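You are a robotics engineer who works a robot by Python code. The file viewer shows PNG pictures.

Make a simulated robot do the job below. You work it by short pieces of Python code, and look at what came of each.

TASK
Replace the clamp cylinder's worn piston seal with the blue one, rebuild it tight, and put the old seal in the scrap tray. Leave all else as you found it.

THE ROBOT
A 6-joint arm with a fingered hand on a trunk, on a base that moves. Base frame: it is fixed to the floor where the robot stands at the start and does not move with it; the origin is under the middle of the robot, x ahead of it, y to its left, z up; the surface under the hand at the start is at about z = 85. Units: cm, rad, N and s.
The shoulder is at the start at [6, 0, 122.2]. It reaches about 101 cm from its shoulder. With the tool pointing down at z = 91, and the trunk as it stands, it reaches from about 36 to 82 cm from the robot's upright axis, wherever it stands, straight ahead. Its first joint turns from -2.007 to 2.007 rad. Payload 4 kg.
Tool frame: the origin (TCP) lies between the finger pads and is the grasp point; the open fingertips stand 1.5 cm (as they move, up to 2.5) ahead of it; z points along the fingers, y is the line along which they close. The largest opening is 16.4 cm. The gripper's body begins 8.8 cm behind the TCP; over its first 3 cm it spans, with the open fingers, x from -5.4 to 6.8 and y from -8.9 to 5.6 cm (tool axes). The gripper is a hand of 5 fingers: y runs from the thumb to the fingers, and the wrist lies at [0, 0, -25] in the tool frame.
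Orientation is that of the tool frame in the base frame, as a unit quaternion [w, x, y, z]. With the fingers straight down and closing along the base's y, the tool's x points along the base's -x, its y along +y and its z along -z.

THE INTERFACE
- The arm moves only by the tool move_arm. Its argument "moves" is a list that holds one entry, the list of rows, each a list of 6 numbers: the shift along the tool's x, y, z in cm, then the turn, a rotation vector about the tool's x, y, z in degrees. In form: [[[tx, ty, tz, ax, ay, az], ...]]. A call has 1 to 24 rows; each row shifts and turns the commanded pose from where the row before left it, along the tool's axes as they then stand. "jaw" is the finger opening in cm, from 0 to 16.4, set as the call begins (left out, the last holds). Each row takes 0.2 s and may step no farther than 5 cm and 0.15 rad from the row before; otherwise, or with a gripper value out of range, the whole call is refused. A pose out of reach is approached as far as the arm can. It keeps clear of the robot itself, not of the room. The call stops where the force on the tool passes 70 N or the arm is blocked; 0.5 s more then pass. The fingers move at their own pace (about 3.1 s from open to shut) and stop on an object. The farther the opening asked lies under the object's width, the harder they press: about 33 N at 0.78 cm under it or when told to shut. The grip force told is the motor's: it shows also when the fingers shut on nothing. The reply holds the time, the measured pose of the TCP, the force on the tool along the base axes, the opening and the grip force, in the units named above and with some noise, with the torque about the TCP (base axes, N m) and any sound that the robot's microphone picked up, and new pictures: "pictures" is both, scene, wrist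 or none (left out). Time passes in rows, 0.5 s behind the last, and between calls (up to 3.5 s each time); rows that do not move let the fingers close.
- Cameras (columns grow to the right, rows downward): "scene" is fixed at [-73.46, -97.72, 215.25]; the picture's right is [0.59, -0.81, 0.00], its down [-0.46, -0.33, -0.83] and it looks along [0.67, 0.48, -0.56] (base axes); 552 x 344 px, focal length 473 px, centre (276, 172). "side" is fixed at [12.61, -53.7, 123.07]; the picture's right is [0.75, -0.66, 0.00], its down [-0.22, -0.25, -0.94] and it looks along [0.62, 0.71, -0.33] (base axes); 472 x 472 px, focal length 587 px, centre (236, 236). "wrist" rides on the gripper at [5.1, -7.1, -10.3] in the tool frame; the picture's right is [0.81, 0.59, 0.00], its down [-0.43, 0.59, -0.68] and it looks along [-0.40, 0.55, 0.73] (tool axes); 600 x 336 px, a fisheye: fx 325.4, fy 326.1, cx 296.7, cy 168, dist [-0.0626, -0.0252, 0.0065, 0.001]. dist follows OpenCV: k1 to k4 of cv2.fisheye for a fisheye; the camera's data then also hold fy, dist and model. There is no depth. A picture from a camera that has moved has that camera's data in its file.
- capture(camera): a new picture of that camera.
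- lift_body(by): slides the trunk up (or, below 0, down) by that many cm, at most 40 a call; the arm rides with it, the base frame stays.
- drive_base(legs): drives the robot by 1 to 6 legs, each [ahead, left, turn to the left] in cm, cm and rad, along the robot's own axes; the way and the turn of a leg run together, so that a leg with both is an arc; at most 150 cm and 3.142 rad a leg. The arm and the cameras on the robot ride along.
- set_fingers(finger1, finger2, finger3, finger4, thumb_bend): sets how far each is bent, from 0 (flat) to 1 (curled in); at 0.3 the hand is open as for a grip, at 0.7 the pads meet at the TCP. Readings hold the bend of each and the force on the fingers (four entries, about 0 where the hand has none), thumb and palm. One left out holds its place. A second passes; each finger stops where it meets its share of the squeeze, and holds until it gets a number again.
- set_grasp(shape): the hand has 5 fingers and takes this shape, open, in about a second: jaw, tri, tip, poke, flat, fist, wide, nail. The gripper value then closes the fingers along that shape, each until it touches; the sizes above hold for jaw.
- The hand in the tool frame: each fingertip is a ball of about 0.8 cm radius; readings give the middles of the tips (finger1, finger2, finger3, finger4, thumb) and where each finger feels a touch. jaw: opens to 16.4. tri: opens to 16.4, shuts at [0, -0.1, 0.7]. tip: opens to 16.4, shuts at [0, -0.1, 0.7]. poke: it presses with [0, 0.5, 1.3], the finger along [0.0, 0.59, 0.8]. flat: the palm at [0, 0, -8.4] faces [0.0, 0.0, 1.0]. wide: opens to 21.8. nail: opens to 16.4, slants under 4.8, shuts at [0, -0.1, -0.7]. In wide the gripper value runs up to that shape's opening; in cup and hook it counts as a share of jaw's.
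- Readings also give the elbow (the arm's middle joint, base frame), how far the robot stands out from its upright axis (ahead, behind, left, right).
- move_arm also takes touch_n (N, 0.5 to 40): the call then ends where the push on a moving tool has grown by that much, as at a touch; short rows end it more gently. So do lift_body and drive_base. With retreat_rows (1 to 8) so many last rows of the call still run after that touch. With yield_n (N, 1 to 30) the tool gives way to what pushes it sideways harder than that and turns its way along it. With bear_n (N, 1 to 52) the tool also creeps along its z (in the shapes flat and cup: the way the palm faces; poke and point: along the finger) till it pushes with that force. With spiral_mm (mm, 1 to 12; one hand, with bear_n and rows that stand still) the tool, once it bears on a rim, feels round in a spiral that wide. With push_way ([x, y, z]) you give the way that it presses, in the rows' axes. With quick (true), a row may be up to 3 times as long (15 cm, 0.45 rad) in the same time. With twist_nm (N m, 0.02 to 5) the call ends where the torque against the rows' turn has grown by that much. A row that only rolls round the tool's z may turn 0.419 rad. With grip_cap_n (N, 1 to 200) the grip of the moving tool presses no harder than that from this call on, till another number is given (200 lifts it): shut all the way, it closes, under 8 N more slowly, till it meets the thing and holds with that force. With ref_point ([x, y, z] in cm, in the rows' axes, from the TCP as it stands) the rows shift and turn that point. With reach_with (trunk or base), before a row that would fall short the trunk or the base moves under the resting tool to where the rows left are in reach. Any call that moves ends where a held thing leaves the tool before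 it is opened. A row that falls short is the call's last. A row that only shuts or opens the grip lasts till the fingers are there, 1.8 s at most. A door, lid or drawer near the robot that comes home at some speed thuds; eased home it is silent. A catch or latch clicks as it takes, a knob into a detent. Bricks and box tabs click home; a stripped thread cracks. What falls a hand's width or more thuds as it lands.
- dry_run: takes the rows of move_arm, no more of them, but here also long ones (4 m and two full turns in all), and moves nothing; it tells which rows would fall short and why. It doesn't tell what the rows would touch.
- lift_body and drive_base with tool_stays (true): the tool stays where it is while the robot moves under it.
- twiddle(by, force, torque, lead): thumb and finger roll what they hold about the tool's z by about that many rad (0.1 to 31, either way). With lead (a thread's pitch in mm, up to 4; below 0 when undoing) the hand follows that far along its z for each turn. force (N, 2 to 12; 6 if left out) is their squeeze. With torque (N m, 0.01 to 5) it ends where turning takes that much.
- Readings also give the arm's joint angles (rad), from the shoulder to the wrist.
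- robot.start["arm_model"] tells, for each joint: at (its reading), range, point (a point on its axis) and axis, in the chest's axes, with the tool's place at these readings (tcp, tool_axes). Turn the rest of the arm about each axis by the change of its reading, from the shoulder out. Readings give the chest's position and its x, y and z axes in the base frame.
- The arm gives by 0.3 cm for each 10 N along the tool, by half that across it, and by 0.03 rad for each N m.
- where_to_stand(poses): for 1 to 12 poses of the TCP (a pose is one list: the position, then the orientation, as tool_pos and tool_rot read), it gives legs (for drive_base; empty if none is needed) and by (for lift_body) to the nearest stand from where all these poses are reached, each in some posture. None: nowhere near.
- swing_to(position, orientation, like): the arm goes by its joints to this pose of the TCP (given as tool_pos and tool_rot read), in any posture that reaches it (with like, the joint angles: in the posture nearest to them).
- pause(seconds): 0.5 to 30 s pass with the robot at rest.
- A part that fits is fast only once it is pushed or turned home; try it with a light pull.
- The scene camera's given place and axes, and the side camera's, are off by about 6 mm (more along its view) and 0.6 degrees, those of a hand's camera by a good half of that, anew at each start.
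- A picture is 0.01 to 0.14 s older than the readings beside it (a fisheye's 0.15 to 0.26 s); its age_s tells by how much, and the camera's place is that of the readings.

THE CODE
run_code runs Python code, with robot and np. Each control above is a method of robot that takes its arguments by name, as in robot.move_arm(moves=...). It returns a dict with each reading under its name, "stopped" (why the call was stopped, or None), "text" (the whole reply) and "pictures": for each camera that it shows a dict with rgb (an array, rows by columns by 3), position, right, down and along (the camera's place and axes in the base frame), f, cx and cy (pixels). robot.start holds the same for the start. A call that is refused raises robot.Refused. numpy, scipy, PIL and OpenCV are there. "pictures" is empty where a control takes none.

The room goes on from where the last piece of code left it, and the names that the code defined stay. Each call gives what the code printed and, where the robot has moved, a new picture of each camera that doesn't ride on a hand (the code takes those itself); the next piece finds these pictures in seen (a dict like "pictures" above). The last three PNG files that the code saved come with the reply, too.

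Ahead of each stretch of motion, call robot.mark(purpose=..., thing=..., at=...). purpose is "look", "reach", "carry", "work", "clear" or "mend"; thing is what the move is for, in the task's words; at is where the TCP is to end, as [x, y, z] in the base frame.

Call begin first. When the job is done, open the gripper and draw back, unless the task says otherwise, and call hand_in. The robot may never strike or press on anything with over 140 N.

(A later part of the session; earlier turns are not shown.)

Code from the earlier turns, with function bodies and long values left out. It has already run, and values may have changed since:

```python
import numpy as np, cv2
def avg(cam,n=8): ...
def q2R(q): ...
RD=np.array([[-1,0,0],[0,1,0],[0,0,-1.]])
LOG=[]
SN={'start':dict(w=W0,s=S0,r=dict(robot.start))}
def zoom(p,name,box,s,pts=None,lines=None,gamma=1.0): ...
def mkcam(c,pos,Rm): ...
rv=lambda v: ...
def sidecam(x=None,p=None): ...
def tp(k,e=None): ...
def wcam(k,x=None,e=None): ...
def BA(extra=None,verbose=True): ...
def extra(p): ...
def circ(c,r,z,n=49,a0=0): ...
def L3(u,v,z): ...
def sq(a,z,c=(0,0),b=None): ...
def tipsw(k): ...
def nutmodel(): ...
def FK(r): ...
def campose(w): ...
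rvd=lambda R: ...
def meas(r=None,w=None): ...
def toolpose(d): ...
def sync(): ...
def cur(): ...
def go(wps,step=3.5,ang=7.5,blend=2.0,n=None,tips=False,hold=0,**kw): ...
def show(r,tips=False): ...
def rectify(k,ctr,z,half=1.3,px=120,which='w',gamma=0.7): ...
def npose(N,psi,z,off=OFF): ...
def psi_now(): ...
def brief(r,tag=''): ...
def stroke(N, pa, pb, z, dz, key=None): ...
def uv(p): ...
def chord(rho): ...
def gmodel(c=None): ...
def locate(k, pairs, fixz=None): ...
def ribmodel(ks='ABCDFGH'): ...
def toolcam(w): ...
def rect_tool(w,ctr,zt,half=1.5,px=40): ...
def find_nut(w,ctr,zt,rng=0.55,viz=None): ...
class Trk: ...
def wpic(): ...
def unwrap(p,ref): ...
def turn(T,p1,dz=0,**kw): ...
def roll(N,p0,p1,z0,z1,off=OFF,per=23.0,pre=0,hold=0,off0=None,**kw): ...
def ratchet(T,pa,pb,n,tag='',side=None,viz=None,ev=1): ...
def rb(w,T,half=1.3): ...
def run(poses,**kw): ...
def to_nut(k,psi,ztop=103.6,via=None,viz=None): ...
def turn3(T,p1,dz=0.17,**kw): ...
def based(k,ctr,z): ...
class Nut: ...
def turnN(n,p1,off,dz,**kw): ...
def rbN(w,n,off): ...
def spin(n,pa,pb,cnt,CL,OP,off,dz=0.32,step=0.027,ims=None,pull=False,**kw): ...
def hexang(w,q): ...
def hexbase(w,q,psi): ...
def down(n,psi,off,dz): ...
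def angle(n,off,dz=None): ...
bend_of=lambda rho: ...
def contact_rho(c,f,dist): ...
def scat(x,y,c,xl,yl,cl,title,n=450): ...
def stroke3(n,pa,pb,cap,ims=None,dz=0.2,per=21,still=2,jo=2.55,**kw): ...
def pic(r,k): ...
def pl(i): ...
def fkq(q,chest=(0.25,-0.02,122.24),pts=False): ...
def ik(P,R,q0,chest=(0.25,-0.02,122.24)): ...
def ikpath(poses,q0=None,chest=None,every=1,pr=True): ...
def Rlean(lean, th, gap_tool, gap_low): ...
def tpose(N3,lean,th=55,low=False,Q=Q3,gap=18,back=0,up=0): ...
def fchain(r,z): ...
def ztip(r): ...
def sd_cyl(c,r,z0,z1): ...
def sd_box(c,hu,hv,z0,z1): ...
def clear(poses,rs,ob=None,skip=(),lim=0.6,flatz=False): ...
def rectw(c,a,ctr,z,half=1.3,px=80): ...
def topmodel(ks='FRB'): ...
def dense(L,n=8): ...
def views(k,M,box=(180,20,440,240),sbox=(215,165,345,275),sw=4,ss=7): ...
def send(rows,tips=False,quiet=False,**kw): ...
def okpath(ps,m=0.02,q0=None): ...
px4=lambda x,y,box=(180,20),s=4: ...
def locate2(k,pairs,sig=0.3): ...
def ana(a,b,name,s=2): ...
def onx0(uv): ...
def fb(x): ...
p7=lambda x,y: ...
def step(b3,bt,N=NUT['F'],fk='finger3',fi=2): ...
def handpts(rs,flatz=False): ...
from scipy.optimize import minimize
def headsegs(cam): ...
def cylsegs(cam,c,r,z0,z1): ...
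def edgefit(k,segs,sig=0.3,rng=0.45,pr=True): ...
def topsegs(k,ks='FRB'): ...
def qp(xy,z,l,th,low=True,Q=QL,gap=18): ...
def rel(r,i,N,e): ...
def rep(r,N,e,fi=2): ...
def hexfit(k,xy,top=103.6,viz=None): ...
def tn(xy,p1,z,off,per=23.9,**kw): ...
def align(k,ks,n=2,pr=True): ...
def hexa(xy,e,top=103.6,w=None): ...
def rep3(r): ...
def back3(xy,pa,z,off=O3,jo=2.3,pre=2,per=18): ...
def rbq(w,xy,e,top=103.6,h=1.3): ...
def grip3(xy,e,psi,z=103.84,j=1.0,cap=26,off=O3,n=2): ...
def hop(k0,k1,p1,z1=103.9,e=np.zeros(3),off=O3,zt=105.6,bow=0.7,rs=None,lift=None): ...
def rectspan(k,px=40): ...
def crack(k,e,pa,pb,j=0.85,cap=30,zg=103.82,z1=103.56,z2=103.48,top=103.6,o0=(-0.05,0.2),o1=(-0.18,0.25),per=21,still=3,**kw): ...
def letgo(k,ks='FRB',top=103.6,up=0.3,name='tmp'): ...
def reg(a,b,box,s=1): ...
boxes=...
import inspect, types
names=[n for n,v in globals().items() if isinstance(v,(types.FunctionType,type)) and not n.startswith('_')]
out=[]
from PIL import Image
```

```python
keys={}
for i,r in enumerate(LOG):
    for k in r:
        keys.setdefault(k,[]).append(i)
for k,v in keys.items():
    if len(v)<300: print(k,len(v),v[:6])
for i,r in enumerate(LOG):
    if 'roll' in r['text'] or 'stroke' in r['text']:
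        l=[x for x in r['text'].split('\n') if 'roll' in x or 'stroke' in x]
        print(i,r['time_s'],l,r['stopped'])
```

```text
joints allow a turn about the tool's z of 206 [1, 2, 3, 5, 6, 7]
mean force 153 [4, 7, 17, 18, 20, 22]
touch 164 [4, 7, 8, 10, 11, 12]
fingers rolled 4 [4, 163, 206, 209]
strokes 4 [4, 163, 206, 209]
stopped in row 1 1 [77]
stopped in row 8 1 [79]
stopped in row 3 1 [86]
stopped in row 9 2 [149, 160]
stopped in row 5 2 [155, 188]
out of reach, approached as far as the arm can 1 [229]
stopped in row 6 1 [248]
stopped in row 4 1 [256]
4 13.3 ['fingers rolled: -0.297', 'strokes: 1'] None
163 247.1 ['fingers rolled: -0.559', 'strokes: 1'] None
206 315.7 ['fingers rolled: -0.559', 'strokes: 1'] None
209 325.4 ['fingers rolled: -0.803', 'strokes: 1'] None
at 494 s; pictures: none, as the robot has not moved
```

```python
FA={0:342,1:54,2:126,3:198,4:270}
def fl(r,i):
    T=np.array(r['fingertips'])[i]; a=np.radians(FA[i]); return (T[0]*np.cos(a)+T[1]*np.sin(a), -T[0]*np.sin(a)+T[1]*np.cos(a), T[2])
def psi_of(r):
    M=q2R(r['tool_rot'])@RD.T; return np.degrees(np.arctan2(M[1,0],M[0,0]))
for i,r in enumerate(LOG):
    if i>=255:
        R=q2R(r['tool_rot'])
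        s=' '.join('(%.2f %.2f %.2f|%.0f)'%(*fl(r,k),r['finger forces'][k]) for k in (1,2,4))
        print(i,'%.0f'%r['time_s'],'P %.2f %.2f %.2f'%tuple(r['tool_pos']),'ps %.0f'%psi_of(r),'F %.0f %.0f %.0f'%tuple(r['force']),'Mz %.2f'%r['moment'][2],'g %.0f'%r['grasp_force'],s)
```

```text
255 401 P 60.90 -8.78 103.34 ps 65 F 3 -0 0 Mz -0.02 g 6 (11.54 -0.06 -0.94|0) (1.32 0.18 1.00|7) (0.74 -0.03 0.34|6)
256 403 P 60.93 -8.78 103.32 ps 79 F -0 2 -0 Mz 0.00 g 2 (11.54 -0.06 -0.94|0) (0.18 0.20 0.60|3) (1.30 0.02 0.75|0)
257 404 P 60.85 -8.76 103.35 ps 79 F -0 0 -0 Mz -0.03 g 0 (11.54 -0.06 -0.94|0) (2.04 -0.01 0.80|0) (1.84 -0.08 0.57|0)
258 409 P 60.01 -12.61 108.82 ps -133 F -0 0 1 Mz -0.03 g 0 (11.54 -0.06 -0.94|0) (2.04 -0.01 0.80|0) (1.84 -0.08 0.57|0)
259 411 P 59.64 -12.03 105.64 ps -90 F -0 -0 -0 Mz 0.00 g 0 (11.54 -0.06 -0.94|0) (2.04 -0.01 0.80|0) (1.84 -0.08 0.57|0)
260 412 P 59.78 -12.01 103.86 ps -90 F 0 1 -0 Mz -0.04 g 0 (11.54 -0.06 -0.94|0) (2.04 -0.01 0.80|0) (1.84 -0.08 0.57|0)
261 414 P 59.50 -12.36 103.64 ps -86 F -5 -1 16 Mz 0.05 g 0 (11.54 -0.06 -0.94|0) (2.04 -0.01 0.80|0) (1.84 -0.08 0.57|1)
262 414 P 59.73 -12.17 103.72 ps -86 F -0 -1 3 Mz 0.03 g 0 (11.54 -0.06 -0.94|0) (2.04 -0.01 0.80|0) (1.92 -0.03 0.70|0)
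263 416 P 59.72 -12.22 103.72 ps -86 F 3 -1 0 Mz -0.01 g 4 (11.54 -0.06 -0.94|0) (0.64 -0.14 0.25|5) (1.32 0.01 0.71|2)
264 417 P 59.44 -12.12 103.76 ps -46 F 4 -1 1 Mz -0.05 g 5 (11.54 -0.06 -0.94|0) (0.78 0.24 0.33|7) (1.09 0.01 0.68|4)
265 419 P 59.44 -12.11 103.85 ps -46 F -1 0 -0 Mz 0.01 g 0 (11.54 -0.06 -0.94|0) (2.10 -0.00 0.72|0) (1.77 -0.02 0.63|0)
266 420 P 59.56 -12.62 103.98 ps -100 F 0 0 -0 Mz -0.01 g 0 (5.70 0.01 0.64|0) (2.10 -0.00 0.72|0) (2.00 -0.02 0.59|0)
267 422 P 59.51 -12.45 103.86 ps -100 F 0 -0 -0 Mz 0.01 g 0 (2.35 0.03 0.65|0) (1.99 -0.05 0.66|0) (1.79 -0.02 0.56|0)
268 422 P 59.51 -12.45 103.86 ps -100 F 1 0 1 Mz 0.01 g 0 (2.12 0.04 0.68|0) (1.99 0.03 0.56|0) (1.87 -0.03 0.71|0)
269 424 P 59.59 -12.42 103.86 ps -102 F -0 2 2 Mz 0.00 g 20 (0.74 -0.10 0.65|7) (1.06 -0.07 0.63|9) (0.66 0.04 0.62|14)
270 425 P 59.45 -12.50 103.81 ps -55 F -1 3 1 Mz -0.16 g 22 (0.51 -0.04 0.53|10) (1.15 0.82 0.61|19) (0.54 -0.03 0.47|26)
271 427 P 59.56 -12.44 103.80 ps -100 F 0 -0 0 Mz -0.01 g 0 (2.02 0.03 0.70|0) (1.99 0.09 0.67|0) (1.94 -0.09 0.75|0)
272 428 P 59.61 -12.43 103.78 ps -102 F 2 2 -0 Mz 0.02 g 8 (0.73 -0.11 0.74|4) (1.16 -0.02 0.71|4) (0.76 0.05 0.68|6)
273 429 P 59.62 -12.37 103.89 ps -54 F -0 3 1 Mz -0.02 g 11 (0.69 -0.09 0.77|0) (0.80 0.21 0.63|0) (0.01 0.00 0.17|0)
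274 432 P 59.52 -12.43 103.95 ps -100 F -0 0 1 Mz 0.02 g 0 (2.01 -0.06 0.68|0) (1.99 0.03 0.70|0) (1.98 -0.06 0.69|0)
275 432 P 59.56 -12.47 104.00 ps -100 F 1 0 0 Mz -0.01 g 0 (2.01 -0.06 0.68|0) (1.99 0.03 0.70|0) (1.98 -0.06 0.69|0)
276 433 P 59.56 -12.48 103.99 ps -100 F -0 -1 -1 Mz 0.00 g 0 (5.73 -0.08 1.31|0) (1.99 0.03 0.70|0) (1.84 0.00 0.70|0)
277 435 P 59.68 -12.02 104.12 ps -91 F 0 -0 -1 Mz 0.00 g 0 (11.47 0.02 -0.92|0) (1.99 0.03 0.70|0) (1.84 0.00 0.70|0)
278 436 P 59.72 -12.06 104.13 ps -91 F 2 -0 -0 Mz -0.05 g 3 (11.79 0.02 -0.95|0) (1.57 0.10 0.89|5) (1.22 -0.02 0.62|3)
279 437 P 59.35 -12.07 104.01 ps -61 F 2 0 -0 Mz -0.02 g 3 (11.79 0.02 -0.95|0) (1.43 -0.02 0.93|4) (1.24 0.03 0.80|2)
280 438 P 59.25 -12.38 104.13 ps -1 F 0 1 0 Mz 0.03 g 2 (11.79 0.02 -0.95|0) (1.35 0.06 0.84|2) (1.24 0.03 0.80|2)
281 440 P 59.12 -12.10 104.06 ps -28 F -1 0 1 Mz -0.02 g 3 (11.79 0.02 -0.95|0) (1.34 -0.15 0.80|4) (1.29 0.01 0.54|4)
282 440 P 59.29 -12.12 104.05 ps -28 F 0 1 0 Mz -0.02 g 0 (11.79 0.02 -0.95|0) (1.79 -0.02 0.63|0) (1.58 -0.01 0.70|0)
283 442 P 59.74 -12.42 103.85 ps -100 F -0 -0 1 Mz -0.01 g 0 (4.37 0.02 0.64|0) (1.79 -0.02 0.63|0) (1.82 0.04 0.69|0)
284 443 P 59.73 -12.42 103.84 ps -100 F 0 -0 0 Mz 0.01 g 0 (1.80 0.09 0.68|0) (1.72 0.01 0.57|0) (1.84 0.03 0.56|0)
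285 444 P 59.54 -12.36 103.96 ps -100 F -0 2 -0 Mz -0.02 g 11 (1.16 0.05 0.44|5) (1.43 -0.01 0.59|7) (1.12 -0.01 0.39|9)
286 445 P 59.55 -12.34 103.94 ps -100 F 0 1 -0 Mz -0.04 g 18 (1.16 0.05 0.44|7) (1.43 -0.01 0.59|9) (1.12 -0.01 0.39|12)
287 445 P 59.53 -12.32 103.94 ps -100 F 1 1 -1 Mz -0.02 g 23 (1.16 0.05 0.44|10) (1.43 -0.01 0.59|13) (0.99 -0.02 0.37|18)
288 446 P 59.39 -12.35 103.97 ps -78 F -1 -1 2 Mz -0.09 g 26 (1.24 0.30 0.51|13) (1.28 0.28 0.63|14) (0.99 -0.02 0.37|22)
289 447 P 59.59 -12.38 104.42 ps -55 F 1 -2 8 Mz -0.10 g 33 (0.83 0.30 0.26|17) (0.91 0.49 0.35|20) (0.75 -0.01 0.17|32)
290 449 P 59.53 -12.54 103.97 ps -103 F 0 0 0 Mz 0.01 g 0 (1.95 0.11 0.69|0) (1.84 -0.00 0.69|0) (1.77 0.03 0.70|0)
291 450 P 59.50 -12.31 103.80 ps -103 F 2 0 0 Mz 0.01 g 12 (1.19 0.08 0.53|9) (1.37 -0.03 0.61|10) (1.08 -0.02 0.35|13)
292 451 P 59.67 -12.39 103.72 ps -80 F 0 -1 4 Mz -0.01 g 18 (1.23 0.16 0.49|9) (1.29 0.20 0.54|7) (1.21 0.04 0.55|11)
293 452 P 59.52 -12.35 103.69 ps -58 F 2 -3 4 Mz -0.13 g 19 (1.17 0.36 0.50|13) (1.18 0.34 0.50|11) (1.10 -0.08 0.59|16)
294 453 P 59.47 -12.40 103.72 ps -40 F 2 -2 4 Mz -0.26 g 15 (1.19 0.06 0.50|17) (1.22 0.47 0.45|13) (1.10 -0.08 0.59|14)
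295 456 P 59.38 -12.30 103.97 ps -103 F 0 0 -1 Mz 0.00 g 0 (1.73 -0.03 0.59|0) (1.73 -0.14 0.64|0) (1.82 -0.04 0.61|0)
296 458 P 59.29 -12.31 103.65 ps -42 F -2 2 4 Mz -0.11 g 28 (1.05 0.23 0.42|15) (1.40 0.23 0.55|15) (1.02 0.03 0.33|26)
297 460 P 59.54 -12.25 104.00 ps -103 F 2 2 0 Mz 0.02 g 0 (1.37 0.13 0.48|2) (1.58 -0.01 0.53|1) (1.14 -0.01 0.26|1)
298 461 P 59.51 -12.28 103.96 ps -103 F 1 0 -1 Mz 0.00 g 0 (1.46 0.12 0.37|1) (1.77 -0.04 0.49|0) (1.46 0.08 0.32|0)
299 463 P 59.48 -12.55 103.53 ps -79 F 2 -3 3 Mz -0.03 g 28 (1.32 0.28 0.31|14) (1.26 0.24 0.42|13) (0.98 -0.06 0.29|20)
300 465 P 59.45 -12.43 103.71 ps -79 F -1 1 2 Mz -0.01 g 0 (2.12 0.03 0.60|0) (2.05 0.00 0.74|0) (2.15 0.09 0.65|0)
301 469 P 55.45 -11.22 103.85 ps -176 F -0 -0 0 Mz -0.04 g 0 (2.12 0.03 0.60|0) (2.05 0.00 0.74|0) (2.15 0.09 0.65|0)
302 470 P 55.57 -10.92 103.84 ps -146 F -2 -1 1 Mz 0.01 g 22 (1.29 0.17 0.40|11) (1.22 0.21 0.41|10) (1.06 0.00 0.28|15)
303 472 P 55.74 -11.04 103.90 ps -146 F -0 -1 -0 Mz -0.04 g 0 (1.68 0.22 0.45|0) (1.60 0.28 0.50|0) (1.35 0.07 0.24|0)
304 473 P 55.60 -10.98 104.06 ps 170 F -2 -0 0 Mz 0.02 g 0 (1.68 0.22 0.45|0) (1.55 0.31 0.43|0) (1.35 0.02 0.31|0)
305 474 P 55.51 -11.04 103.93 ps 170 F -0 -1 0 Mz 0.01 g 14 (1.30 -0.12 0.48|6) (1.27 0.14 0.53|8) (0.97 0.05 0.29|9)
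306 475 P 55.77 -11.01 103.73 ps 170 F -0 0 -2 Mz -0.04 g 20 (1.30 -0.12 0.48|8) (1.27 0.14 0.53|9) (1.06 -0.07 0.28|10)
307 476 P 55.63 -11.11 104.19 ps -145 F -2 -1 -2 Mz -0.05 g 20 (1.37 0.13 0.51|10) (1.06 0.12 0.39|8) (0.98 -0.05 0.27|12)
308 478 P 55.68 -11.06 104.20 ps -145 F 0 1 1 Mz -0.01 g 0 (2.13 0.04 0.59|0) (2.09 0.07 0.60|0) (2.15 0.04 0.65|0)
309 479 P 55.72 -11.17 103.85 ps 167 F -0 -0 0 Mz -0.01 g 0 (2.13 0.04 0.59|0) (2.00 0.09 0.61|0) (2.15 0.04 0.65|0)
310 480 P 55.64 -11.02 103.85 ps 167 F 1 -2 -0 Mz 0.02 g 20 (1.34 -0.10 0.53|9) (1.25 0.17 0.44|9) (1.07 -0.04 0.28|12)
311 481 P 55.74 -11.00 103.75 ps -165 F 1 -2 0 Mz -0.11 g 20 (1.30 0.27 0.52|8) (1.46 0.51 0.46|13) (1.07 -0.04 0.28|15)
312 483 P 55.62 -10.93 103.92 ps -165 F 0 -0 0 Mz 0.02 g 0 (2.09 -0.02 0.58|0) (2.12 0.08 0.65|0) (2.11 -0.06 0.61|0)
313 485 P 55.59 -11.19 103.79 ps -165 F 1 -1 0 Mz 0.00 g 15 (1.42 0.09 0.46|7) (1.26 0.02 0.57|9) (1.11 -0.08 0.47|11)
314 486 P 55.57 -11.17 103.79 ps 170 F -1 -0 -0 Mz 0.03 g 16 (1.28 -0.25 0.53|6) (1.35 -0.23 0.59|8) (1.08 -0.02 0.42|10)
315 488 P 55.62 -11.01 103.81 ps 170 F 0 -0 0 Mz -0.03 g 0 (2.15 -0.10 0.70|0) (2.23 -0.00 0.67|0) (2.17 0.09 0.71|0)
316 490 P 55.54 -10.53 103.69 ps -133 F 2 -1 2 Mz -0.07 g 21 (0.78 0.46 0.32|0) (1.20 0.72 0.47|0) (0.49 0.03 0.14|0)
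317 493 P 55.30 -10.85 104.07 ps -133 F -5 -2 8 Mz -0.09 g 0 (2.41 0.18 0.62|9) (2.11 0.06 0.74|0) (2.12 -0.01 0.64|0)
318 494 P 55.59 -10.97 103.96 ps -172 F 0 -0 -0 Mz 0.00 g 0 (2.18 0.00 0.71|0) (2.11 0.06 0.74|0) (2.12 -0.01 0.64|0)
at 494 s; pictures: none, as the robot has not moved
```

```python
def pl2(i):
    r=LOG[i]
    s=' '.join('(%.2f %.2f %.2f|%.0f)'%(*fl(r,k),r['finger forces'][k]) for k in (1,2,4))
    print(i,'%.0f'%r['time_s'],'P %.2f %.2f %.2f'%tuple(r['tool_pos']),'ps %.0f'%psi_of(r),'F %.0f %.0f %.0f'%tuple(r['force']),'Mz %.2f'%r['moment'][2],'g %.0f'%r['grasp_force'],s)
for i in range(26,62): pl2(i)
for i in (269,270,272,285,287,288,293,294,296,311): print(i,LOG[i]['fingertips'][1],LOG[i]['fingertips'][2],LOG[i]['fingertips'][4],LOG[i].get('touch'))
```

```text
26 49 P 57.04 -7.32 103.89 ps -37 F -0 1 0 Mz 0.03 g 0 (1.92 -0.04 0.72|0) (11.45 0.02 -0.83|0) (1.75 0.02 0.69|0)
27 50 P 56.83 -7.47 103.77 ps -127 F 0 -1 0 Mz 0.00 g 0 (1.77 -0.06 0.59|0) (11.45 0.02 -0.83|0) (1.75 0.02 0.69|0)
28 51 P 56.66 -7.33 103.84 ps -127 F 0 0 -0 Mz 0.01 g 1 (1.23 0.04 0.80|1) (11.45 0.02 -0.83|0) (1.01 0.07 0.58|1)
29 52 P 57.09 -7.14 103.95 ps -37 F 1 -0 0 Mz -0.03 g 2 (1.15 0.03 0.85|2) (11.45 0.02 -0.83|0) (1.01 0.02 0.75|2)
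30 54 P 57.08 -7.10 103.94 ps -37 F -1 -0 -0 Mz 0.02 g 0 (1.87 0.01 0.67|0) (11.45 0.02 -0.83|0) (1.83 0.06 0.76|0)
31 55 P 56.68 -7.36 103.88 ps -127 F 0 0 1 Mz 0.03 g 0 (1.72 0.08 0.64|0) (11.45 0.02 -0.83|0) (1.83 0.06 0.76|0)
32 56 P 56.57 -7.32 103.91 ps -127 F -2 0 -1 Mz -0.03 g 1 (1.47 -0.10 0.91|0) (11.45 0.02 -0.83|0) (0.80 -0.06 0.59|2)
33 58 P 57.04 -7.43 104.50 ps -37 F -1 -4 12 Mz 0.01 g 7 (1.51 -0.02 0.98|1) (11.45 0.02 -0.83|0) (0.59 0.04 0.53|13)
34 59 P 57.05 -7.20 103.90 ps -37 F 0 -1 0 Mz 0.04 g 0 (2.04 -0.08 0.87|0) (11.45 0.02 -0.83|0) (2.00 0.02 0.65|0)
35 60 P 56.62 -7.51 103.97 ps -127 F 0 0 0 Mz 0.00 g 0 (1.84 0.03 0.70|0) (11.45 0.02 -0.83|0) (1.92 -0.11 0.65|0)
36 62 P 56.58 -7.50 104.10 ps -127 F -2 1 3 Mz 0.01 g 4 (1.56 0.05 0.82|3) (11.45 0.02 -0.83|0) (1.15 -0.11 0.70|5)
37 63 P 57.00 -7.29 104.03 ps -37 F 1 -3 3 Mz -0.02 g 4 (1.56 0.23 0.95|3) (11.45 0.02 -0.83|0) (1.03 0.03 0.71|5)
38 64 P 57.06 -7.30 103.92 ps -37 F -0 0 0 Mz 0.02 g 0 (1.91 0.05 0.65|0) (11.45 0.02 -0.83|0) (1.86 0.02 0.57|0)
39 65 P 56.54 -7.49 104.01 ps -127 F -0 1 0 Mz 0.02 g 0 (1.86 0.01 0.76|0) (11.45 0.02 -0.83|0) (1.86 0.02 0.57|0)
40 66 P 56.47 -7.31 104.05 ps -127 F -3 1 3 Mz 0.00 g 4 (1.70 0.07 0.88|3) (11.45 0.02 -0.83|0) (0.96 0.05 0.81|5)
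41 68 P 56.99 -7.40 103.86 ps -36 F 0 -2 -0 Mz -0.03 g 6 (1.81 0.14 1.02|5) (11.45 0.02 -0.83|0) (0.28 0.04 0.29|6)
42 69 P 56.93 -7.33 104.00 ps -37 F -0 0 -0 Mz 0.00 g 0 (1.99 -0.08 0.83|0) (11.45 0.02 -0.83|0) (1.81 -0.01 0.62|0)
43 70 P 56.70 -7.48 103.97 ps -127 F 0 -0 0 Mz 0.02 g 0 (1.89 0.05 0.75|0) (11.45 0.02 -0.83|0) (1.81 -0.01 0.62|0)
44 71 P 56.52 -7.30 104.13 ps -127 F -2 1 2 Mz 0.01 g 4 (1.74 0.09 0.84|3) (11.45 0.02 -0.83|0) (1.16 0.05 0.80|5)
45 73 P 56.90 -7.35 104.14 ps -37 F -2 -2 0 Mz 0.05 g 3 (1.62 -0.01 0.93|2) (11.45 0.02 -0.83|0) (1.04 0.02 0.75|4)
46 74 P 56.92 -7.23 104.16 ps -37 F 0 0 -0 Mz -0.02 g 0 (1.89 -0.03 0.82|0) (11.45 0.02 -0.83|0) (1.79 -0.01 0.62|0)
47 75 P 56.58 -7.56 104.11 ps -122 F -0 1 -0 Mz -0.01 g 0 (1.84 0.02 0.56|0) (11.45 0.02 -0.83|0) (1.79 -0.01 0.62|0)
48 76 P 56.63 -7.28 104.12 ps -122 F -2 2 1 Mz -0.02 g 10 (1.73 0.16 0.60|9) (11.45 0.02 -0.83|0) (0.67 0.11 0.63|11)
49 78 P 56.91 -7.32 103.98 ps -44 F 1 -3 1 Mz 0.01 g 9 (1.70 0.35 0.56|8) (11.45 0.02 -0.83|0) (0.67 0.00 0.49|10)
50 78 P 56.70 -7.35 104.15 ps -44 F 1 -3 -4 Mz 0.00 g 8 (1.70 0.35 0.56|8) (11.45 0.02 -0.83|0) (0.69 -0.08 0.63|10)
51 80 P 56.89 -7.23 104.46 ps -44 F 0 -0 1 Mz 0.01 g 0 (2.66 0.04 0.59|0) (11.45 0.02 -0.83|0) (2.70 0.01 0.70|0)
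52 81 P 58.68 -10.05 105.68 ps -36 F -0 0 0 Mz -0.05 g 0 (2.66 0.04 0.59|0) (11.45 0.02 -0.83|0) (2.70 0.01 0.70|0)
53 83 P 58.77 -10.16 103.74 ps -36 F -0 -0 0 Mz 0.02 g 0 (2.66 0.04 0.59|0) (11.45 0.02 -0.83|0) (2.70 0.01 0.70|0)
54 84 P 58.68 -10.23 103.69 ps -36 F -1 0 6 Mz 0.00 g 0 (2.75 0.04 0.64|0) (11.45 0.02 -0.83|0) (2.66 -0.01 0.58|0)
55 86 P 58.76 -10.37 103.91 ps -36 F 2 -2 5 Mz 0.01 g 0 (2.32 -0.06 0.79|0) (11.45 0.02 -0.83|0) (1.62 -0.02 0.81|0)
56 92 P 58.65 -10.32 104.20 ps -36 F -3 -2 22 Mz -0.02 g 14 (2.19 -0.13 1.10|6) (11.45 0.02 -0.83|0) (0.96 0.00 0.57|23)
57 93 P 58.72 -10.13 104.29 ps -36 F -2 -0 8 Mz 0.04 g 7 (2.11 -0.13 1.00|2) (11.45 0.02 -0.83|0) (1.12 -0.02 0.66|10)
58 94 P 58.69 -10.20 104.12 ps -36 F 0 1 -0 Mz -0.03 g 0 (2.76 0.09 1.00|0) (11.45 0.02 -0.83|0) (1.66 -0.03 0.45|0)
59 95 P 58.71 -10.20 104.15 ps -36 F 0 0 0 Mz -0.01 g 0 (2.72 0.01 0.89|0) (11.45 0.02 -0.83|0) (2.42 0.02 0.66|0)
60 96 P 58.72 -10.08 104.40 ps -36 F -0 0 0 Mz 0.02 g 0 (2.44 0.09 0.73|0) (11.45 0.02 -0.83|0) (2.42 0.02 0.66|0)
61 97 P 58.75 -10.10 104.45 ps -36 F -1 -0 0 Mz -0.01 g 1 (2.22 0.03 0.80|1) (11.45 0.02 -0.83|0) (1.59 0.02 0.76|2)
269 [0.51, 0.54, 0.65] [-0.57, 0.9, 0.63] [0.04, -0.66, 0.62] [None, [0.35, 0.4, 0.63], [-0.65, 0.57, 0.97], None, [0.0, -0.63, 0.61]]
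270 [0.33, 0.39, 0.53] [-1.34, 0.45, 0.61] [-0.03, -0.54, 0.47] [None, [0.21, 0.25, 0.69], [-1.11, 0.53, 1.0], None, [-0.28, -0.59, 0.91]]
272 [0.52, 0.53, 0.74] [-0.66, 0.95, 0.71] [0.05, -0.76, 0.68] [None, [0.29, 0.39, 0.71], [-0.5, 0.68, 0.71], None, [-0.1, -0.59, 0.69]]
285 [0.64, 0.97, 0.44] [-0.83, 1.16, 0.59] [-0.01, -1.12, 0.39] [None, [0.51, 0.65, 0.5], [-0.54, 0.53, 0.63], None, [-0.23, -0.54, 0.43]]
287 [0.64, 0.97, 0.44] [-0.83, 1.16, 0.59] [-0.02, -0.99, 0.37] [None, [0.35, 0.55, 0.55], [-0.47, 0.72, 0.64], None, [-0.19, -0.63, 0.53]]
288 [0.49, 1.18, 0.51] [-0.98, 0.87, 0.63] [-0.02, -0.99, 0.37] [None, [0.34, 0.71, 0.48], [-0.67, 0.64, 0.61], None, [0.12, -0.61, 0.5]]
293 [0.4, 1.16, 0.5] [-0.97, 0.75, 0.5] [-0.08, -1.1, 0.59] [None, [0.31, 0.7, 0.47], [-0.49, 0.46, 0.52], None, [-0.02, -0.56, 0.59]]
294 [0.65, 1.0, 0.5] [-1.1, 0.71, 0.45] [-0.08, -1.1, 0.59] [None, [0.66, 0.96, 0.61], [-0.66, 0.58, 0.46], None, [-0.17, -0.74, 0.49]]
296 [0.43, 0.98, 0.42] [-1.01, 1.0, 0.55] [0.03, -1.02, 0.33] [None, [0.13, 0.61, 0.43], [-0.72, 0.61, 0.47], None, [-0.19, -0.58, 0.27]]
311 [0.55, 1.21, 0.52] [-1.27, 0.88, 0.46] [-0.04, -1.07, 0.28] [None, [0.12, 0.69, 0.49], [-0.89, 0.56, 0.47], None, [-0.24, -0.49, 0.4]]
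at 494 s; pictures: none, as the robot has not moved
```

```python
for i in range(0,27): pl2(i)
print()
for i in range(136,215): pl2(i)
```

```text
8 (1.27 0.08 0.57|8) (11.33 0.00 -0.84|0) (1.17 -0.01 0.58|8)
148 215 P 67.37 13.18 88.51 ps -27 F 0 -0 0 Mz 0.00 g 8 (1.27 0.08 0.57|8) (11.33 0.00 -0.84|0) (1.17 -0.01 0.58|8)
149 217 P 67.34 13.33 87.84 ps -27 F 0 -1 0 Mz -0.01 g 8 (1.27 0.08 0.57|8) (11.33 0.00 -0.84|0) (1.17 -0.01 0.58|8)
150 218 P 67.34 13.34 87.81 ps -27 F 1 1 -0 Mz 0.00 g 0 (1.81 -0.03 0.68|0) (11.33 0.00 -0.84|0) (1.80 -0.03 0.59|0)
151 222 P 60.76 -9.00 106.71 ps -135 F -0 -1 -0 Mz 0.04 g 0 (1.81 -0.03 0.68|0) (11.33 0.00 -0.84|0) (1.80 -0.03 0.59|0)
152 224 P 60.30 -8.41 103.79 ps -135 F 2 -1 -0 Mz -0.01 g 1 (1.88 -0.04 0.66|2) (11.33 0.00 -0.84|0) (1.80 -0.03 0.59|0)
153 225 P 60.54 -8.07 103.75 ps 141 F 1 0 1 Mz 0.03 g 1 (1.61 0.20 0.55|3) (11.33 0.00 -0.84|0) (1.80 -0.03 0.59|0)
154 227 P 60.50 -8.11 103.71 ps 141 F 1 -3 -0 Mz 0.00 g 4 (1.34 -0.01 0.51|6) (11.33 0.00 -0.84|0) (1.16 0.00 0.57|3)
155 228 P 60.57 -8.60 103.81 ps -128 F 1 -3 1 Mz 0.01 g 2 (0.57 0.53 0.12|4) (11.33 0.00 -0.84|0) (1.31 -0.02 0.83|1)
156 230 P 60.50 -8.45 103.73 ps -128 F -0 -0 0 Mz 0.00 g 0 (2.13 0.05 0.40|0) (11.33 0.00 -0.84|0) (2.11 -0.01 0.68|0)
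157 232 P 60.61 -8.24 104.54 ps -135 F 1 0 -1 Mz 0.03 g 0 (2.09 -0.02 0.62|0) (2.62 -0.16 0.62|0) (2.02 0.05 0.62|0)
158 233 P 60.73 -8.25 103.82 ps -157 F 1 1 1 Mz -0.02 g 0 (2.09 -0.07 0.66|0) (2.11 -0.02 0.64|2) (2.17 0.02 0.57|0)
159 235 P 60.76 -8.30 103.62 ps -157 F -2 -3 -0 Mz -0.03 g 10 (1.19 0.13 0.65|4) (0.84 0.02 0.68|4) (0.70 0.01 0.63|5)
160 237 P 60.99 -8.42 104.12 ps -114 F -2 -1 -1 Mz -0.04 g 14 (0.89 0.45 0.47|7) (0.50 0.26 0.41|0) (0.54 -0.04 0.66|16)
161 240 P 60.95 -8.28 103.96 ps -128 F 0 -1 0 Mz 0.01 g 0 (2.13 -0.02 0.67|0) (2.13 0.05 0.75|0) (2.12 0.04 0.61|0)
162 240 P 60.91 -8.27 103.90 ps -149 F 0 -0 -0 Mz -0.01 g 0 (2.13 -0.02 0.67|0) (2.13 0.05 0.75|0) (2.12 0.04 0.61|0)
163 247 P 60.80 -8.40 103.90 ps -118 F 0 0 -0 Mz -0.02 g 0 (1.74 -0.03 0.64|0) (1.79 0.15 0.57|0) (1.70 0.05 0.49|0)
164 248 P 60.81 -8.33 103.93 ps -129 F -0 0 -0 Mz 0.00 g 0 (2.19 0.05 0.70|0) (2.11 0.05 0.74|0) (2.11 -0.04 0.70|0)
165 249 P 60.90 -8.31 103.90 ps -155 F 0 -1 -0 Mz 0.01 g 0 (1.76 0.06 0.54|0) (1.71 -0.03 0.46|0) (1.71 0.06 0.48|0)
166 251 P 60.88 -8.35 103.86 ps -155 F -1 -1 0 Mz 0.01 g 9 (1.37 -0.00 0.72|7) (1.21 0.03 0.65|5) (1.19 -0.05 0.54|9)
167 253 P 60.83 -8.29 103.75 ps -103 F -2 -2 0 Mz -0.07 g 14 (1.38 0.09 0.69|10) (1.28 0.35 0.60|10) (1.09 -0.04 0.63|14)
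168 255 P 60.74 -8.31 103.96 ps -127 F -0 0 -0 Mz 0.04 g 0 (2.21 0.09 0.73|0) (2.13 0.05 0.76|0) (2.08 -0.01 0.69|0)
169 256 P 60.89 -8.19 103.77 ps -153 F -1 1 -0 Mz 0.00 g 0 (2.02 -0.08 0.64|0) (2.02 0.04 0.73|0) (2.09 0.03 0.70|0)
170 258 P 60.83 -8.25 104.15 ps -153 F 1 -0 5 Mz 0.00 g 28 (0.66 -0.10 0.59|0) (-0.06 -0.01 0.14|0) (0.49 0.03 0.45|0)
171 260 P 60.83 -8.34 103.90 ps -113 F -1 -4 5 Mz -0.13 g 28 (0.52 0.86 0.60|0) (-1.96 -0.53 -0.62|0) (-0.64 -0.00 -0.14|7)
172 263 P 60.92 -8.16 103.85 ps -127 F -0 -1 -0 Mz 0.00 g 0 (2.08 -0.02 0.71|0) (2.16 -0.02 0.71|0) (2.10 -0.01 0.70|0)
173 263 P 60.76 -8.31 103.81 ps -150 F -0 0 -1 Mz -0.02 g 0 (1.95 -0.00 0.72|0) (2.00 0.02 0.73|0) (2.06 0.00 0.61|0)
174 265 P 60.79 -8.34 103.78 ps -150 F 2 -2 1 Mz 0.00 g 8 (1.27 -0.03 0.70|6) (1.33 0.08 0.70|6) (1.10 -0.01 0.62|6)
175 266 P 60.96 -8.38 103.76 ps -112 F -1 -2 0 Mz -0.04 g 12 (1.13 0.29 0.64|9) (1.05 0.10 0.58|5) (1.10 -0.01 0.62|10)
176 269 P 60.90 -8.29 103.93 ps -127 F -0 -0 0 Mz 0.05 g 0 (2.16 0.04 0.60|0) (2.10 0.03 0.68|0) (2.19 0.02 0.68|0)
177 269 P 60.93 -8.35 104.47 ps -127 F -0 1 0 Mz -0.01 g 0 (2.16 0.04 0.60|0) (2.10 0.03 0.68|0) (2.19 0.02 0.68|0)
178 270 P 60.93 -8.35 104.46 ps -127 F -0 -0 -1 Mz -0.03 g 0 (1.89 -0.08 0.67|0) (5.69 0.01 1.27|0) (1.64 0.02 0.71|0)
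179 273 P 60.93 -8.35 104.46 ps -127 F 0 -0 -1 Mz -0.01 g 0 (1.89 -0.08 0.67|0) (11.54 -0.03 -0.77|0) (1.64 0.02 0.71|0)
180 274 P 60.54 -7.95 103.96 ps 141 F 0 -0 -0 Mz 0.02 g 1 (1.81 -0.08 0.69|0) (11.54 -0.03 -0.77|0) (1.64 0.02 0.71|0)
181 275 P 60.54 -7.99 103.95 ps 141 F 0 -2 -0 Mz -0.02 g 5 (1.40 0.18 0.55|6) (11.54 -0.03 -0.77|0) (1.26 -0.02 0.60|4)
182 276 P 60.45 -8.39 103.86 ps 170 F -1 0 1 Mz -0.06 g 5 (1.33 0.32 0.49|5) (11.54 -0.03 -0.77|0) (1.26 -0.02 0.60|4)
183 277 P 60.68 -8.89 103.87 ps -120 F -1 -1 0 Mz -0.05 g 6 (0.97 0.59 0.44|5) (11.54 -0.03 -0.77|0) (1.07 -0.06 0.62|6)
184 278 P 60.74 -8.70 103.78 ps -121 F -1 1 -0 Mz -0.04 g 0 (1.78 0.09 0.60|0) (11.54 -0.03 -0.77|0) (1.57 0.02 0.70|0)
185 279 P 60.74 -8.70 103.78 ps -121 F 0 -1 -0 Mz 0.00 g 0 (1.77 0.10 0.72|0) (11.54 -0.03 -0.77|0) (1.57 0.02 0.70|0)
186 281 P 60.82 -8.08 103.94 ps 141 F -0 0 0 Mz 0.01 g 0 (1.77 0.10 0.72|0) (11.54 -0.03 -0.77|0) (1.57 0.02 0.70|0)
187 282 P 60.86 -8.15 103.78 ps 141 F 2 0 -0 Mz -0.02 g 13 (1.43 0.20 0.44|12) (11.54 -0.03 -0.77|0) (0.98 -0.01 0.68|13)
188 283 P 60.69 -8.47 104.20 ps -164 F 3 1 2 Mz -0.03 g 0 (-0.07 -0.11 -0.38|0) (11.54 -0.03 -0.77|0) (1.23 0.10 0.64|0)
189 284 P 60.63 -8.46 103.95 ps -164 F 1 1 3 Mz -0.03 g 0 (1.74 -0.01 0.61|0) (11.54 -0.03 -0.77|0) (1.65 -0.02 0.73|0)
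190 286 P 61.85 -8.86 103.58 ps -164 F 0 0 1 Mz 0.02 g 0 (1.84 -0.10 0.57|0) (11.54 -0.03 -0.77|0) (1.63 0.00 0.82|0)
191 288 P 63.32 -9.42 103.20 ps -164 F 0 0 -1 Mz 0.01 g 0 (1.84 -0.10 0.57|0) (11.54 -0.03 -0.77|0) (1.62 0.04 0.67|0)
192 290 P 55.16 -11.04 106.47 ps 175 F -0 -0 0 Mz 0.00 g 0 (2.10 -0.05 0.62|0) (2.40 -0.08 0.72|0) (2.08 0.00 0.71|0)
193 292 P 55.36 -10.94 106.64 ps 175 F 0 0 0 Mz -0.01 g 0 (1.88 -0.02 0.61|0) (1.88 0.07 0.52|0) (1.78 -0.02 0.62|0)
194 295 P 55.36 -10.94 106.64 ps 175 F -1 1 -1 Mz 0.03 g 0 (1.88 -0.02 0.61|0) (1.88 0.07 0.52|0) (1.90 -0.08 0.63|0)
195 296 P 55.52 -11.38 103.90 ps 168 F -0 -0 0 Mz -0.03 g 0 (1.88 -0.02 0.61|0) (1.88 0.07 0.52|0) (1.90 -0.08 0.63|0)
196 296 P 55.85 -11.07 103.87 ps 168 F -0 0 -0 Mz 0.00 g 0 (1.88 -0.02 0.61|0) (1.88 0.07 0.52|0) (1.90 -0.08 0.63|0)
197 298 P 55.74 -11.03 104.02 ps 168 F -3 0 3 Mz -0.02 g 14 (1.39 0.02 0.89|7) (1.60 -0.03 0.93|6) (0.89 -0.02 0.68|10)
198 299 P 55.60 -10.90 104.06 ps -166 F 2 1 2 Mz -0.12 g 15 (1.35 0.36 0.79|8) (1.63 0.10 0.91|6) (0.76 -0.05 0.68|12)
199 300 P 55.65 -11.01 103.85 ps -140 F -2 -3 3 Mz 0.01 g 6 (0.91 0.19 0.70|4) (0.90 0.16 0.70|3) (1.15 -0.02 0.93|3)
200 302 P 55.69 -10.93 103.87 ps -140 F 0 -2 2 Mz -0.02 g 2 (1.40 0.09 0.72|4) (1.72 0.19 0.79|0) (2.11 0.02 0.78|0)
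201 302 P 55.48 -11.20 103.90 ps 175 F -4 -0 4 Mz 0.10 g 0 (1.76 0.04 0.69|0) (1.79 0.03 0.67|0) (1.91 -0.01 0.87|0)
202 304 P 55.52 -11.29 103.90 ps 175 F -1 1 4 Mz -0.04 g 14 (1.25 -0.08 0.88|7) (1.23 -0.03 0.80|6) (1.33 -0.05 0.63|8)
203 306 P 55.58 -10.88 104.01 ps -153 F 1 -2 2 Mz 0.00 g 1 (1.00 0.13 0.72|0) (0.64 -0.08 0.59|0) (1.62 0.03 0.88|1)
204 307 P 55.70 -10.96 103.84 ps -153 F 0 -2 1 Mz -0.04 g 2 (1.46 0.05 0.78|3) (1.90 -0.04 0.64|0) (1.67 0.00 0.63|0)
205 309 P 55.67 -10.95 103.70 ps 177 F 0 1 -0 Mz -0.03 g 0 (2.27 0.07 0.71|0) (2.11 0.04 0.74|0) (2.22 -0.04 0.66|0)
206 316 P 55.90 -11.07 103.77 ps -151 F -1 -0 -0 Mz 0.01 g 0 (1.27 0.02 0.61|0) (1.48 0.21 0.70|1) (1.33 0.00 0.58|0)
207 317 P 55.48 -10.81 103.71 ps -170 F 0 0 0 Mz 0.02 g 0 (2.26 -0.01 0.71|0) (2.10 0.13 0.76|0) (2.18 -0.02 0.67|0)
208 318 P 55.62 -10.86 103.73 ps 170 F 0 -1 0 Mz 0.01 g 0 (2.12 -0.11 0.72|0) (2.10 0.13 0.76|0) (2.10 0.01 0.73|0)
209 325 P 55.63 -10.93 103.92 ps -144 F -1 0 -0 Mz -0.02 g 0 (1.09 -0.10 0.62|1) (1.46 0.22 0.77|0) (0.99 -0.05 0.60|0)
210 327 P 55.48 -11.05 103.79 ps -170 F 0 0 1 Mz -0.02 g 0 (2.34 -0.02 0.66|0) (2.23 0.02 0.66|0) (2.15 -0.01 0.77|0)
211 328 P 55.81 -11.12 104.06 ps -176 F -0 0 -1 Mz 0.00 g 0 (2.18 -0.05 0.71|0) (2.23 0.02 0.66|0) (2.15 -0.01 0.77|0)
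212 329 P 55.82 -11.12 104.07 ps -176 F 0 0 0 Mz -0.01 g 0 (1.41 -0.09 0.68|0) (1.67 0.01 0.67|0) (2.22 -0.02 0.73|0)
213 332 P 55.82 -11.12 104.07 ps -176 F -1 -0 -0 Mz -0.01 g 0 (1.41 -0.09 0.68|0) (1.67 0.01 0.67|0) (2.22 -0.02 0.73|0)
214 333 P 55.74 -11.52 103.93 ps 177 F 0 2 1 Mz 0.02 g 0 (1.41 -0.09 0.68|0) (1.67 0.01 0.67|0) (2.22 -0.02 0.73|0)
at 494 s; pictures: none, as the robot has not moved
```

```python
for i in range(0,27): pl2(i)
```

```text
0 1 P 49.72 17.09 109.84 ps -0 F -1 0 -1 Mz 0.00 g 0 (8.97 0.01 0.70|0) (9.12 -0.07 0.69|0) (9.09 0.01 0.77|0)
1 4 P 58.03 -10.21 111.62 ps -45 F 1 -0 -1 Mz -0.03 g 0 (3.69 -0.00 0.65|0) (3.72 -0.02 0.62|0) (3.89 -0.06 0.59|0)
2 6 P 56.85 -6.97 105.83 ps -45 F -0 -0 0 Mz 0.00 g 0 (1.53 0.05 0.42|0) (1.56 -0.02 0.49|0) (1.60 0.04 0.56|0)
3 7 P 56.62 -7.08 103.70 ps -45 F 0 -0 0 Mz 0.00 g 0 (2.20 0.04 0.78|0) (2.26 0.00 0.70|0) (2.25 -0.08 0.68|0)
4 13 P 56.58 -6.87 103.94 ps -28 F -0 -2 -0 Mz -0.02 g 0 (0.70 -0.22 0.46|0) (1.28 -0.19 0.83|0) (1.21 -0.05 0.43|0)
5 15 P 56.93 -7.19 103.89 ps -45 F -0 1 -0 Mz 0.01 g 0 (2.15 -0.10 0.62|0) (2.18 -0.04 0.77|0) (2.14 0.01 0.60|0)
6 16 P 56.95 -7.26 103.73 ps -66 F -0 -0 0 Mz 0.04 g 0 (1.58 0.05 0.50|0) (1.56 0.10 0.51|0) (1.60 0.01 0.38|0)
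7 17 P 56.97 -7.14 103.76 ps -66 F 0 -2 5 Mz 0.00 g 10 (0.97 0.13 0.65|5) (0.93 0.09 0.46|4) (0.80 0.04 0.47|7)
8 18 P 56.80 -7.23 103.96 ps -24 F 1 -2 1 Mz -0.07 g 9 (1.02 0.14 0.75|6) (0.95 0.47 0.62|5) (0.88 0.06 0.61|5)
9 20 P 56.72 -7.22 103.63 ps -67 F 1 -0 3 Mz 0.01 g 0 (2.11 -0.16 0.75|0) (2.09 -0.03 0.68|0) (2.02 -0.02 0.74|0)
10 23 P 56.73 -7.20 103.93 ps -22 F -0 0 2 Mz -0.03 g 10 (0.91 -0.24 0.81|8) (0.93 0.52 0.79|7) (0.60 -0.08 0.51|10)
11 26 P 56.75 -7.18 103.67 ps -67 F -0 0 0 Mz 0.06 g 0 (2.09 0.03 0.67|0) (2.10 -0.05 0.59|1) (2.04 0.03 0.66|0)
12 27 P 56.81 -7.04 103.81 ps -22 F -1 1 -1 Mz -0.02 g 9 (0.73 0.01 0.64|5) (0.96 -0.14 0.68|7) (0.73 0.04 0.61|9)
13 30 P 56.76 -7.10 103.75 ps -67 F -0 -0 1 Mz 0.01 g 0 (2.16 0.05 0.72|0) (2.10 0.05 0.65|0) (2.05 -0.01 0.66|0)
14 32 P 56.69 -7.19 103.74 ps -22 F -3 2 1 Mz 0.02 g 10 (0.64 -0.09 0.61|4) (1.16 -0.30 0.60|6) (0.69 -0.09 0.67|9)
15 33 P 56.90 -7.11 103.84 ps -67 F 2 2 0 Mz 0.08 g 0 (2.08 0.01 0.62|0) (2.13 -0.32 0.64|0) (2.04 0.01 0.71|0)
16 35 P 56.75 -7.25 103.90 ps -38 F -1 0 0 Mz -0.02 g 0 (2.02 -0.07 0.68|0) (2.01 0.05 0.70|0) (2.04 0.01 0.71|0)
17 36 P 56.76 -7.22 103.88 ps -38 F 0 -1 0 Mz 0.01 g 0 (1.84 0.05 0.72|0) (4.15 -0.02 1.20|0) (1.81 0.00 0.69|0)
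18 38 P 56.76 -7.22 103.88 ps -38 F -0 -0 0 Mz 0.04 g 0 (1.84 0.05 0.72|0) (8.55 -0.01 0.83|0) (1.81 0.00 0.69|0)
19 39 P 56.84 -7.41 103.92 ps -125 F 0 -1 -1 Mz -0.03 g 0 (1.84 0.05 0.72|0) (11.11 -0.06 -0.68|0) (1.81 0.00 0.69|0)
20 40 P 56.78 -7.32 103.91 ps -125 F -2 1 2 Mz 0.00 g 4 (1.44 0.08 0.77|2) (11.45 0.02 -0.83|0) (1.21 -0.08 0.70|4)
21 42 P 57.19 -7.34 103.96 ps -37 F -0 0 3 Mz -0.04 g 4 (1.39 0.06 0.82|3) (11.45 0.02 -0.83|0) (1.21 -0.08 0.70|4)
22 43 P 57.11 -7.15 103.71 ps -37 F -0 -0 -0 Mz 0.00 g 0 (1.75 0.05 0.64|0) (11.45 0.02 -0.83|0) (1.92 -0.02 0.69|0)
23 45 P 56.73 -7.24 103.89 ps -127 F 1 -0 0 Mz -0.01 g 0 (1.80 0.07 0.62|0) (11.45 0.02 -0.83|0) (1.92 -0.02 0.69|0)
24 46 P 56.72 -7.22 103.90 ps -127 F -1 -0 4 Mz 0.01 g 0 (1.40 -0.07 0.74|0) (11.45 0.02 -0.83|0) (1.20 -0.02 0.70|0)
25 48 P 57.04 -7.25 103.80 ps -37 F 1 -0 1 Mz 0.01 g 2 (1.18 0.04 0.78|2) (11.45 0.02 -0.83|0) (0.97 -0.01 0.75|2)
26 49 P 57.04 -7.32 103.89 ps -37 F -0 1 0 Mz 0.03 g 0 (1.92 -0.04 0.72|0) (11.45 0.02 -0.83|0) (1.75 0.02 0.69|0)
at 494 s; pictures: none, as the robot has not moved
```

```python
ANG=np.radians([342,54,126,198,270]); ER=np.c_[np.cos(ANG),np.sin(ANG)]; ET=np.c_[-np.sin(ANG),np.cos(ANG)]
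def hexcp(d,nu):
    # d (...,2) ball centre rel. nut ; nu flat-normal phase (rad)
    b=np.arctan2(d[...,1],d[...,0]); k=np.round((b-nu)/(np.pi/3)); a=nu+k*np.pi/3
    n=np.stack([np.cos(a),np.sin(a)],-1); t=np.stack([-np.sin(a),np.cos(a)],-1)
    s=np.clip((d*t).sum(-1),-.375,.375); return 0.65*n+s[...,None]*t
def gsim(act,n0,nu0,share,tmin,th=60,mu=0.9,kl=16,kr=20,kc=60,rb=0.9,steps=1200,pre=700,tcl=0):
    n=np.array(n0,float).copy(); M=len(n); nu=np.radians(nu0)*np.ones(M); act=np.array(act)
    er=ER[act]; et=ET[act]; KL=np.where(act==4,300.,kl); KR=np.where(act==4,1.6*kr,kr); C=np.where(act==4,3.,1.)
    sh=np.array(share,float)*np.ones((M,len(act))); tm=np.array(tmin,float)*np.ones((M,len(act)))+0.27
    t=np.full((M,len(act)),5.)
    for it in range(260):
        d=t[...,None]*er-n[:,None]; g=np.linalg.norm(d-hexcp(d,nu[:,None]),axis=-1)-rb
        t=np.where((g>0.02)&(t>tm),t-0.02,t)
    p=t[...,None]*er; s=np.zeros_like(t); dt=0.002; out=[]; w=0; vp=np.zeros_like(p); vn=np.zeros_like(n)
    for it in range(pre+steps):
        w=0 if it<pre else np.radians(th)/(steps*dt); nu=nu+w*dt
        d=p-n[:,None]; c=hexcp(d,nu[:,None]); g=d-c; dist=np.linalg.norm(g,axis=-1); nn=g/dist[...,None]; tt=np.stack([-nn[...,1],nn[...,0]],-1)
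        fn=kc*np.maximum(rb-dist,0); vs=vn[:,None]+w*np.stack([-c[...,1],c[...,0]],-1)-vp
        s=np.clip(s+(vs*tt).sum(-1)*dt*150,-mu*fn,mu*fn); f=fn[...,None]*nn+s[...,None]*tt
        fb=np.zeros_like(f)
        for i in range(len(act)):
            for j in range(i):
                dd=p[:,i]-p[:,j]; L=np.linalg.norm(dd,axis=-1); q=(150*np.maximum(1.7-L,0)/L)[:,None]*dd; fb[:,i]+=q; fb[:,j]-=q
        x=(p*er).sum(-1); y=(p*et).sum(-1)
        vp=(f+fb-(KR*(x-t))[...,None]*er-(KL*y)[...,None]*et)/C[:,None]; vn=-f.sum(1)/2.
        p=p+vp*dt; n=n+vn*dt; F=np.linalg.norm(f+fb,axis=-1)
        t=np.where((F<sh)&(t>tm),t-1.2*dt,t)
        if it>=pre-1 and (it-pre+1)%(steps//12)==0:
            T=(c[...,0]*f[...,1]-c[...,1]*f[...,0]).sum(1)/100
            out.append(dict(T=T,n=n.copy(),x=x-0.27,y=y,F=np.linalg.norm(f,axis=-1),t=t-0.27,beta=np.degrees(np.arctan2(d[...,1],d[...,0]))%360))
    return {k:np.array([o[k] for o in out]) for k in out[0]}
nus=np.arange(0,60,10.)
for mu in (0.6,0.9):
    o=gsim([1,2,4],np.tile([0,0.1],(6,1)),nus,[12,12,19],[0.3,0.3,0.3],mu=mu)
    print('tripod mu',mu); print(o['T'][::2].T.round(2)); print(o['y'][::3,3].round(2).tolist(),o['n'][::3,3].round(2).tolist())
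```

```text
tripod mu 0.6
[[ 0.    0.06  0.07  0.12  0.17  0.21  0.23]
 [ 0.    0.05  0.11  0.16  0.16  0.21  0.25]
 [ 0.    0.07  0.11  0.13  0.18  0.19  0.24]
 [ 0.    0.06  0.11  0.16  0.19  0.24  0.24]
 [-0.    0.07  0.1   0.14  0.06  0.14  0.2 ]
 [-0.    0.05  0.1   0.07  0.14  0.19  0.25]]
[[-0.02, 0.02, -0.0], [0.23, 0.28, 0.03], [0.44, 0.54, 0.05], [0.58, 0.68, 0.07], [0.77, 0.91, 0.08]] [[0.0, 0.03], [-0.12, 0.03], [-0.25, 0.03], [-0.4, 0.01], [-0.52, 0.02]]
tripod mu 0.9
[[ 0.    0.06  0.09  0.15  0.2   0.19  0.24]
 [ 0.    0.05  0.11  0.17  0.18  0.22  0.26]
 [ 0.    0.07  0.11  0.15  0.19  0.23  0.28]
 [ 0.    0.06  0.11  0.17  0.21  0.25  0.28]
 [-0.    0.07  0.1   0.14  0.19  0.16  0.23]
 [-0.    0.05  0.1   0.14  0.16  0.22  0.27]]
[[-0.02, 0.02, -0.0], [0.23, 0.28, 0.03], [0.49, 0.54, 0.06], [0.73, 0.77, 0.08], [0.97, 0.98, 0.1]] [[0.0, 0.03], [-0.12, 0.03], [-0.24, 0.02], [-0.36, 0.04], [-0.46, 0.08]]
at 494 s; pictures: none, as the robot has not moved
```

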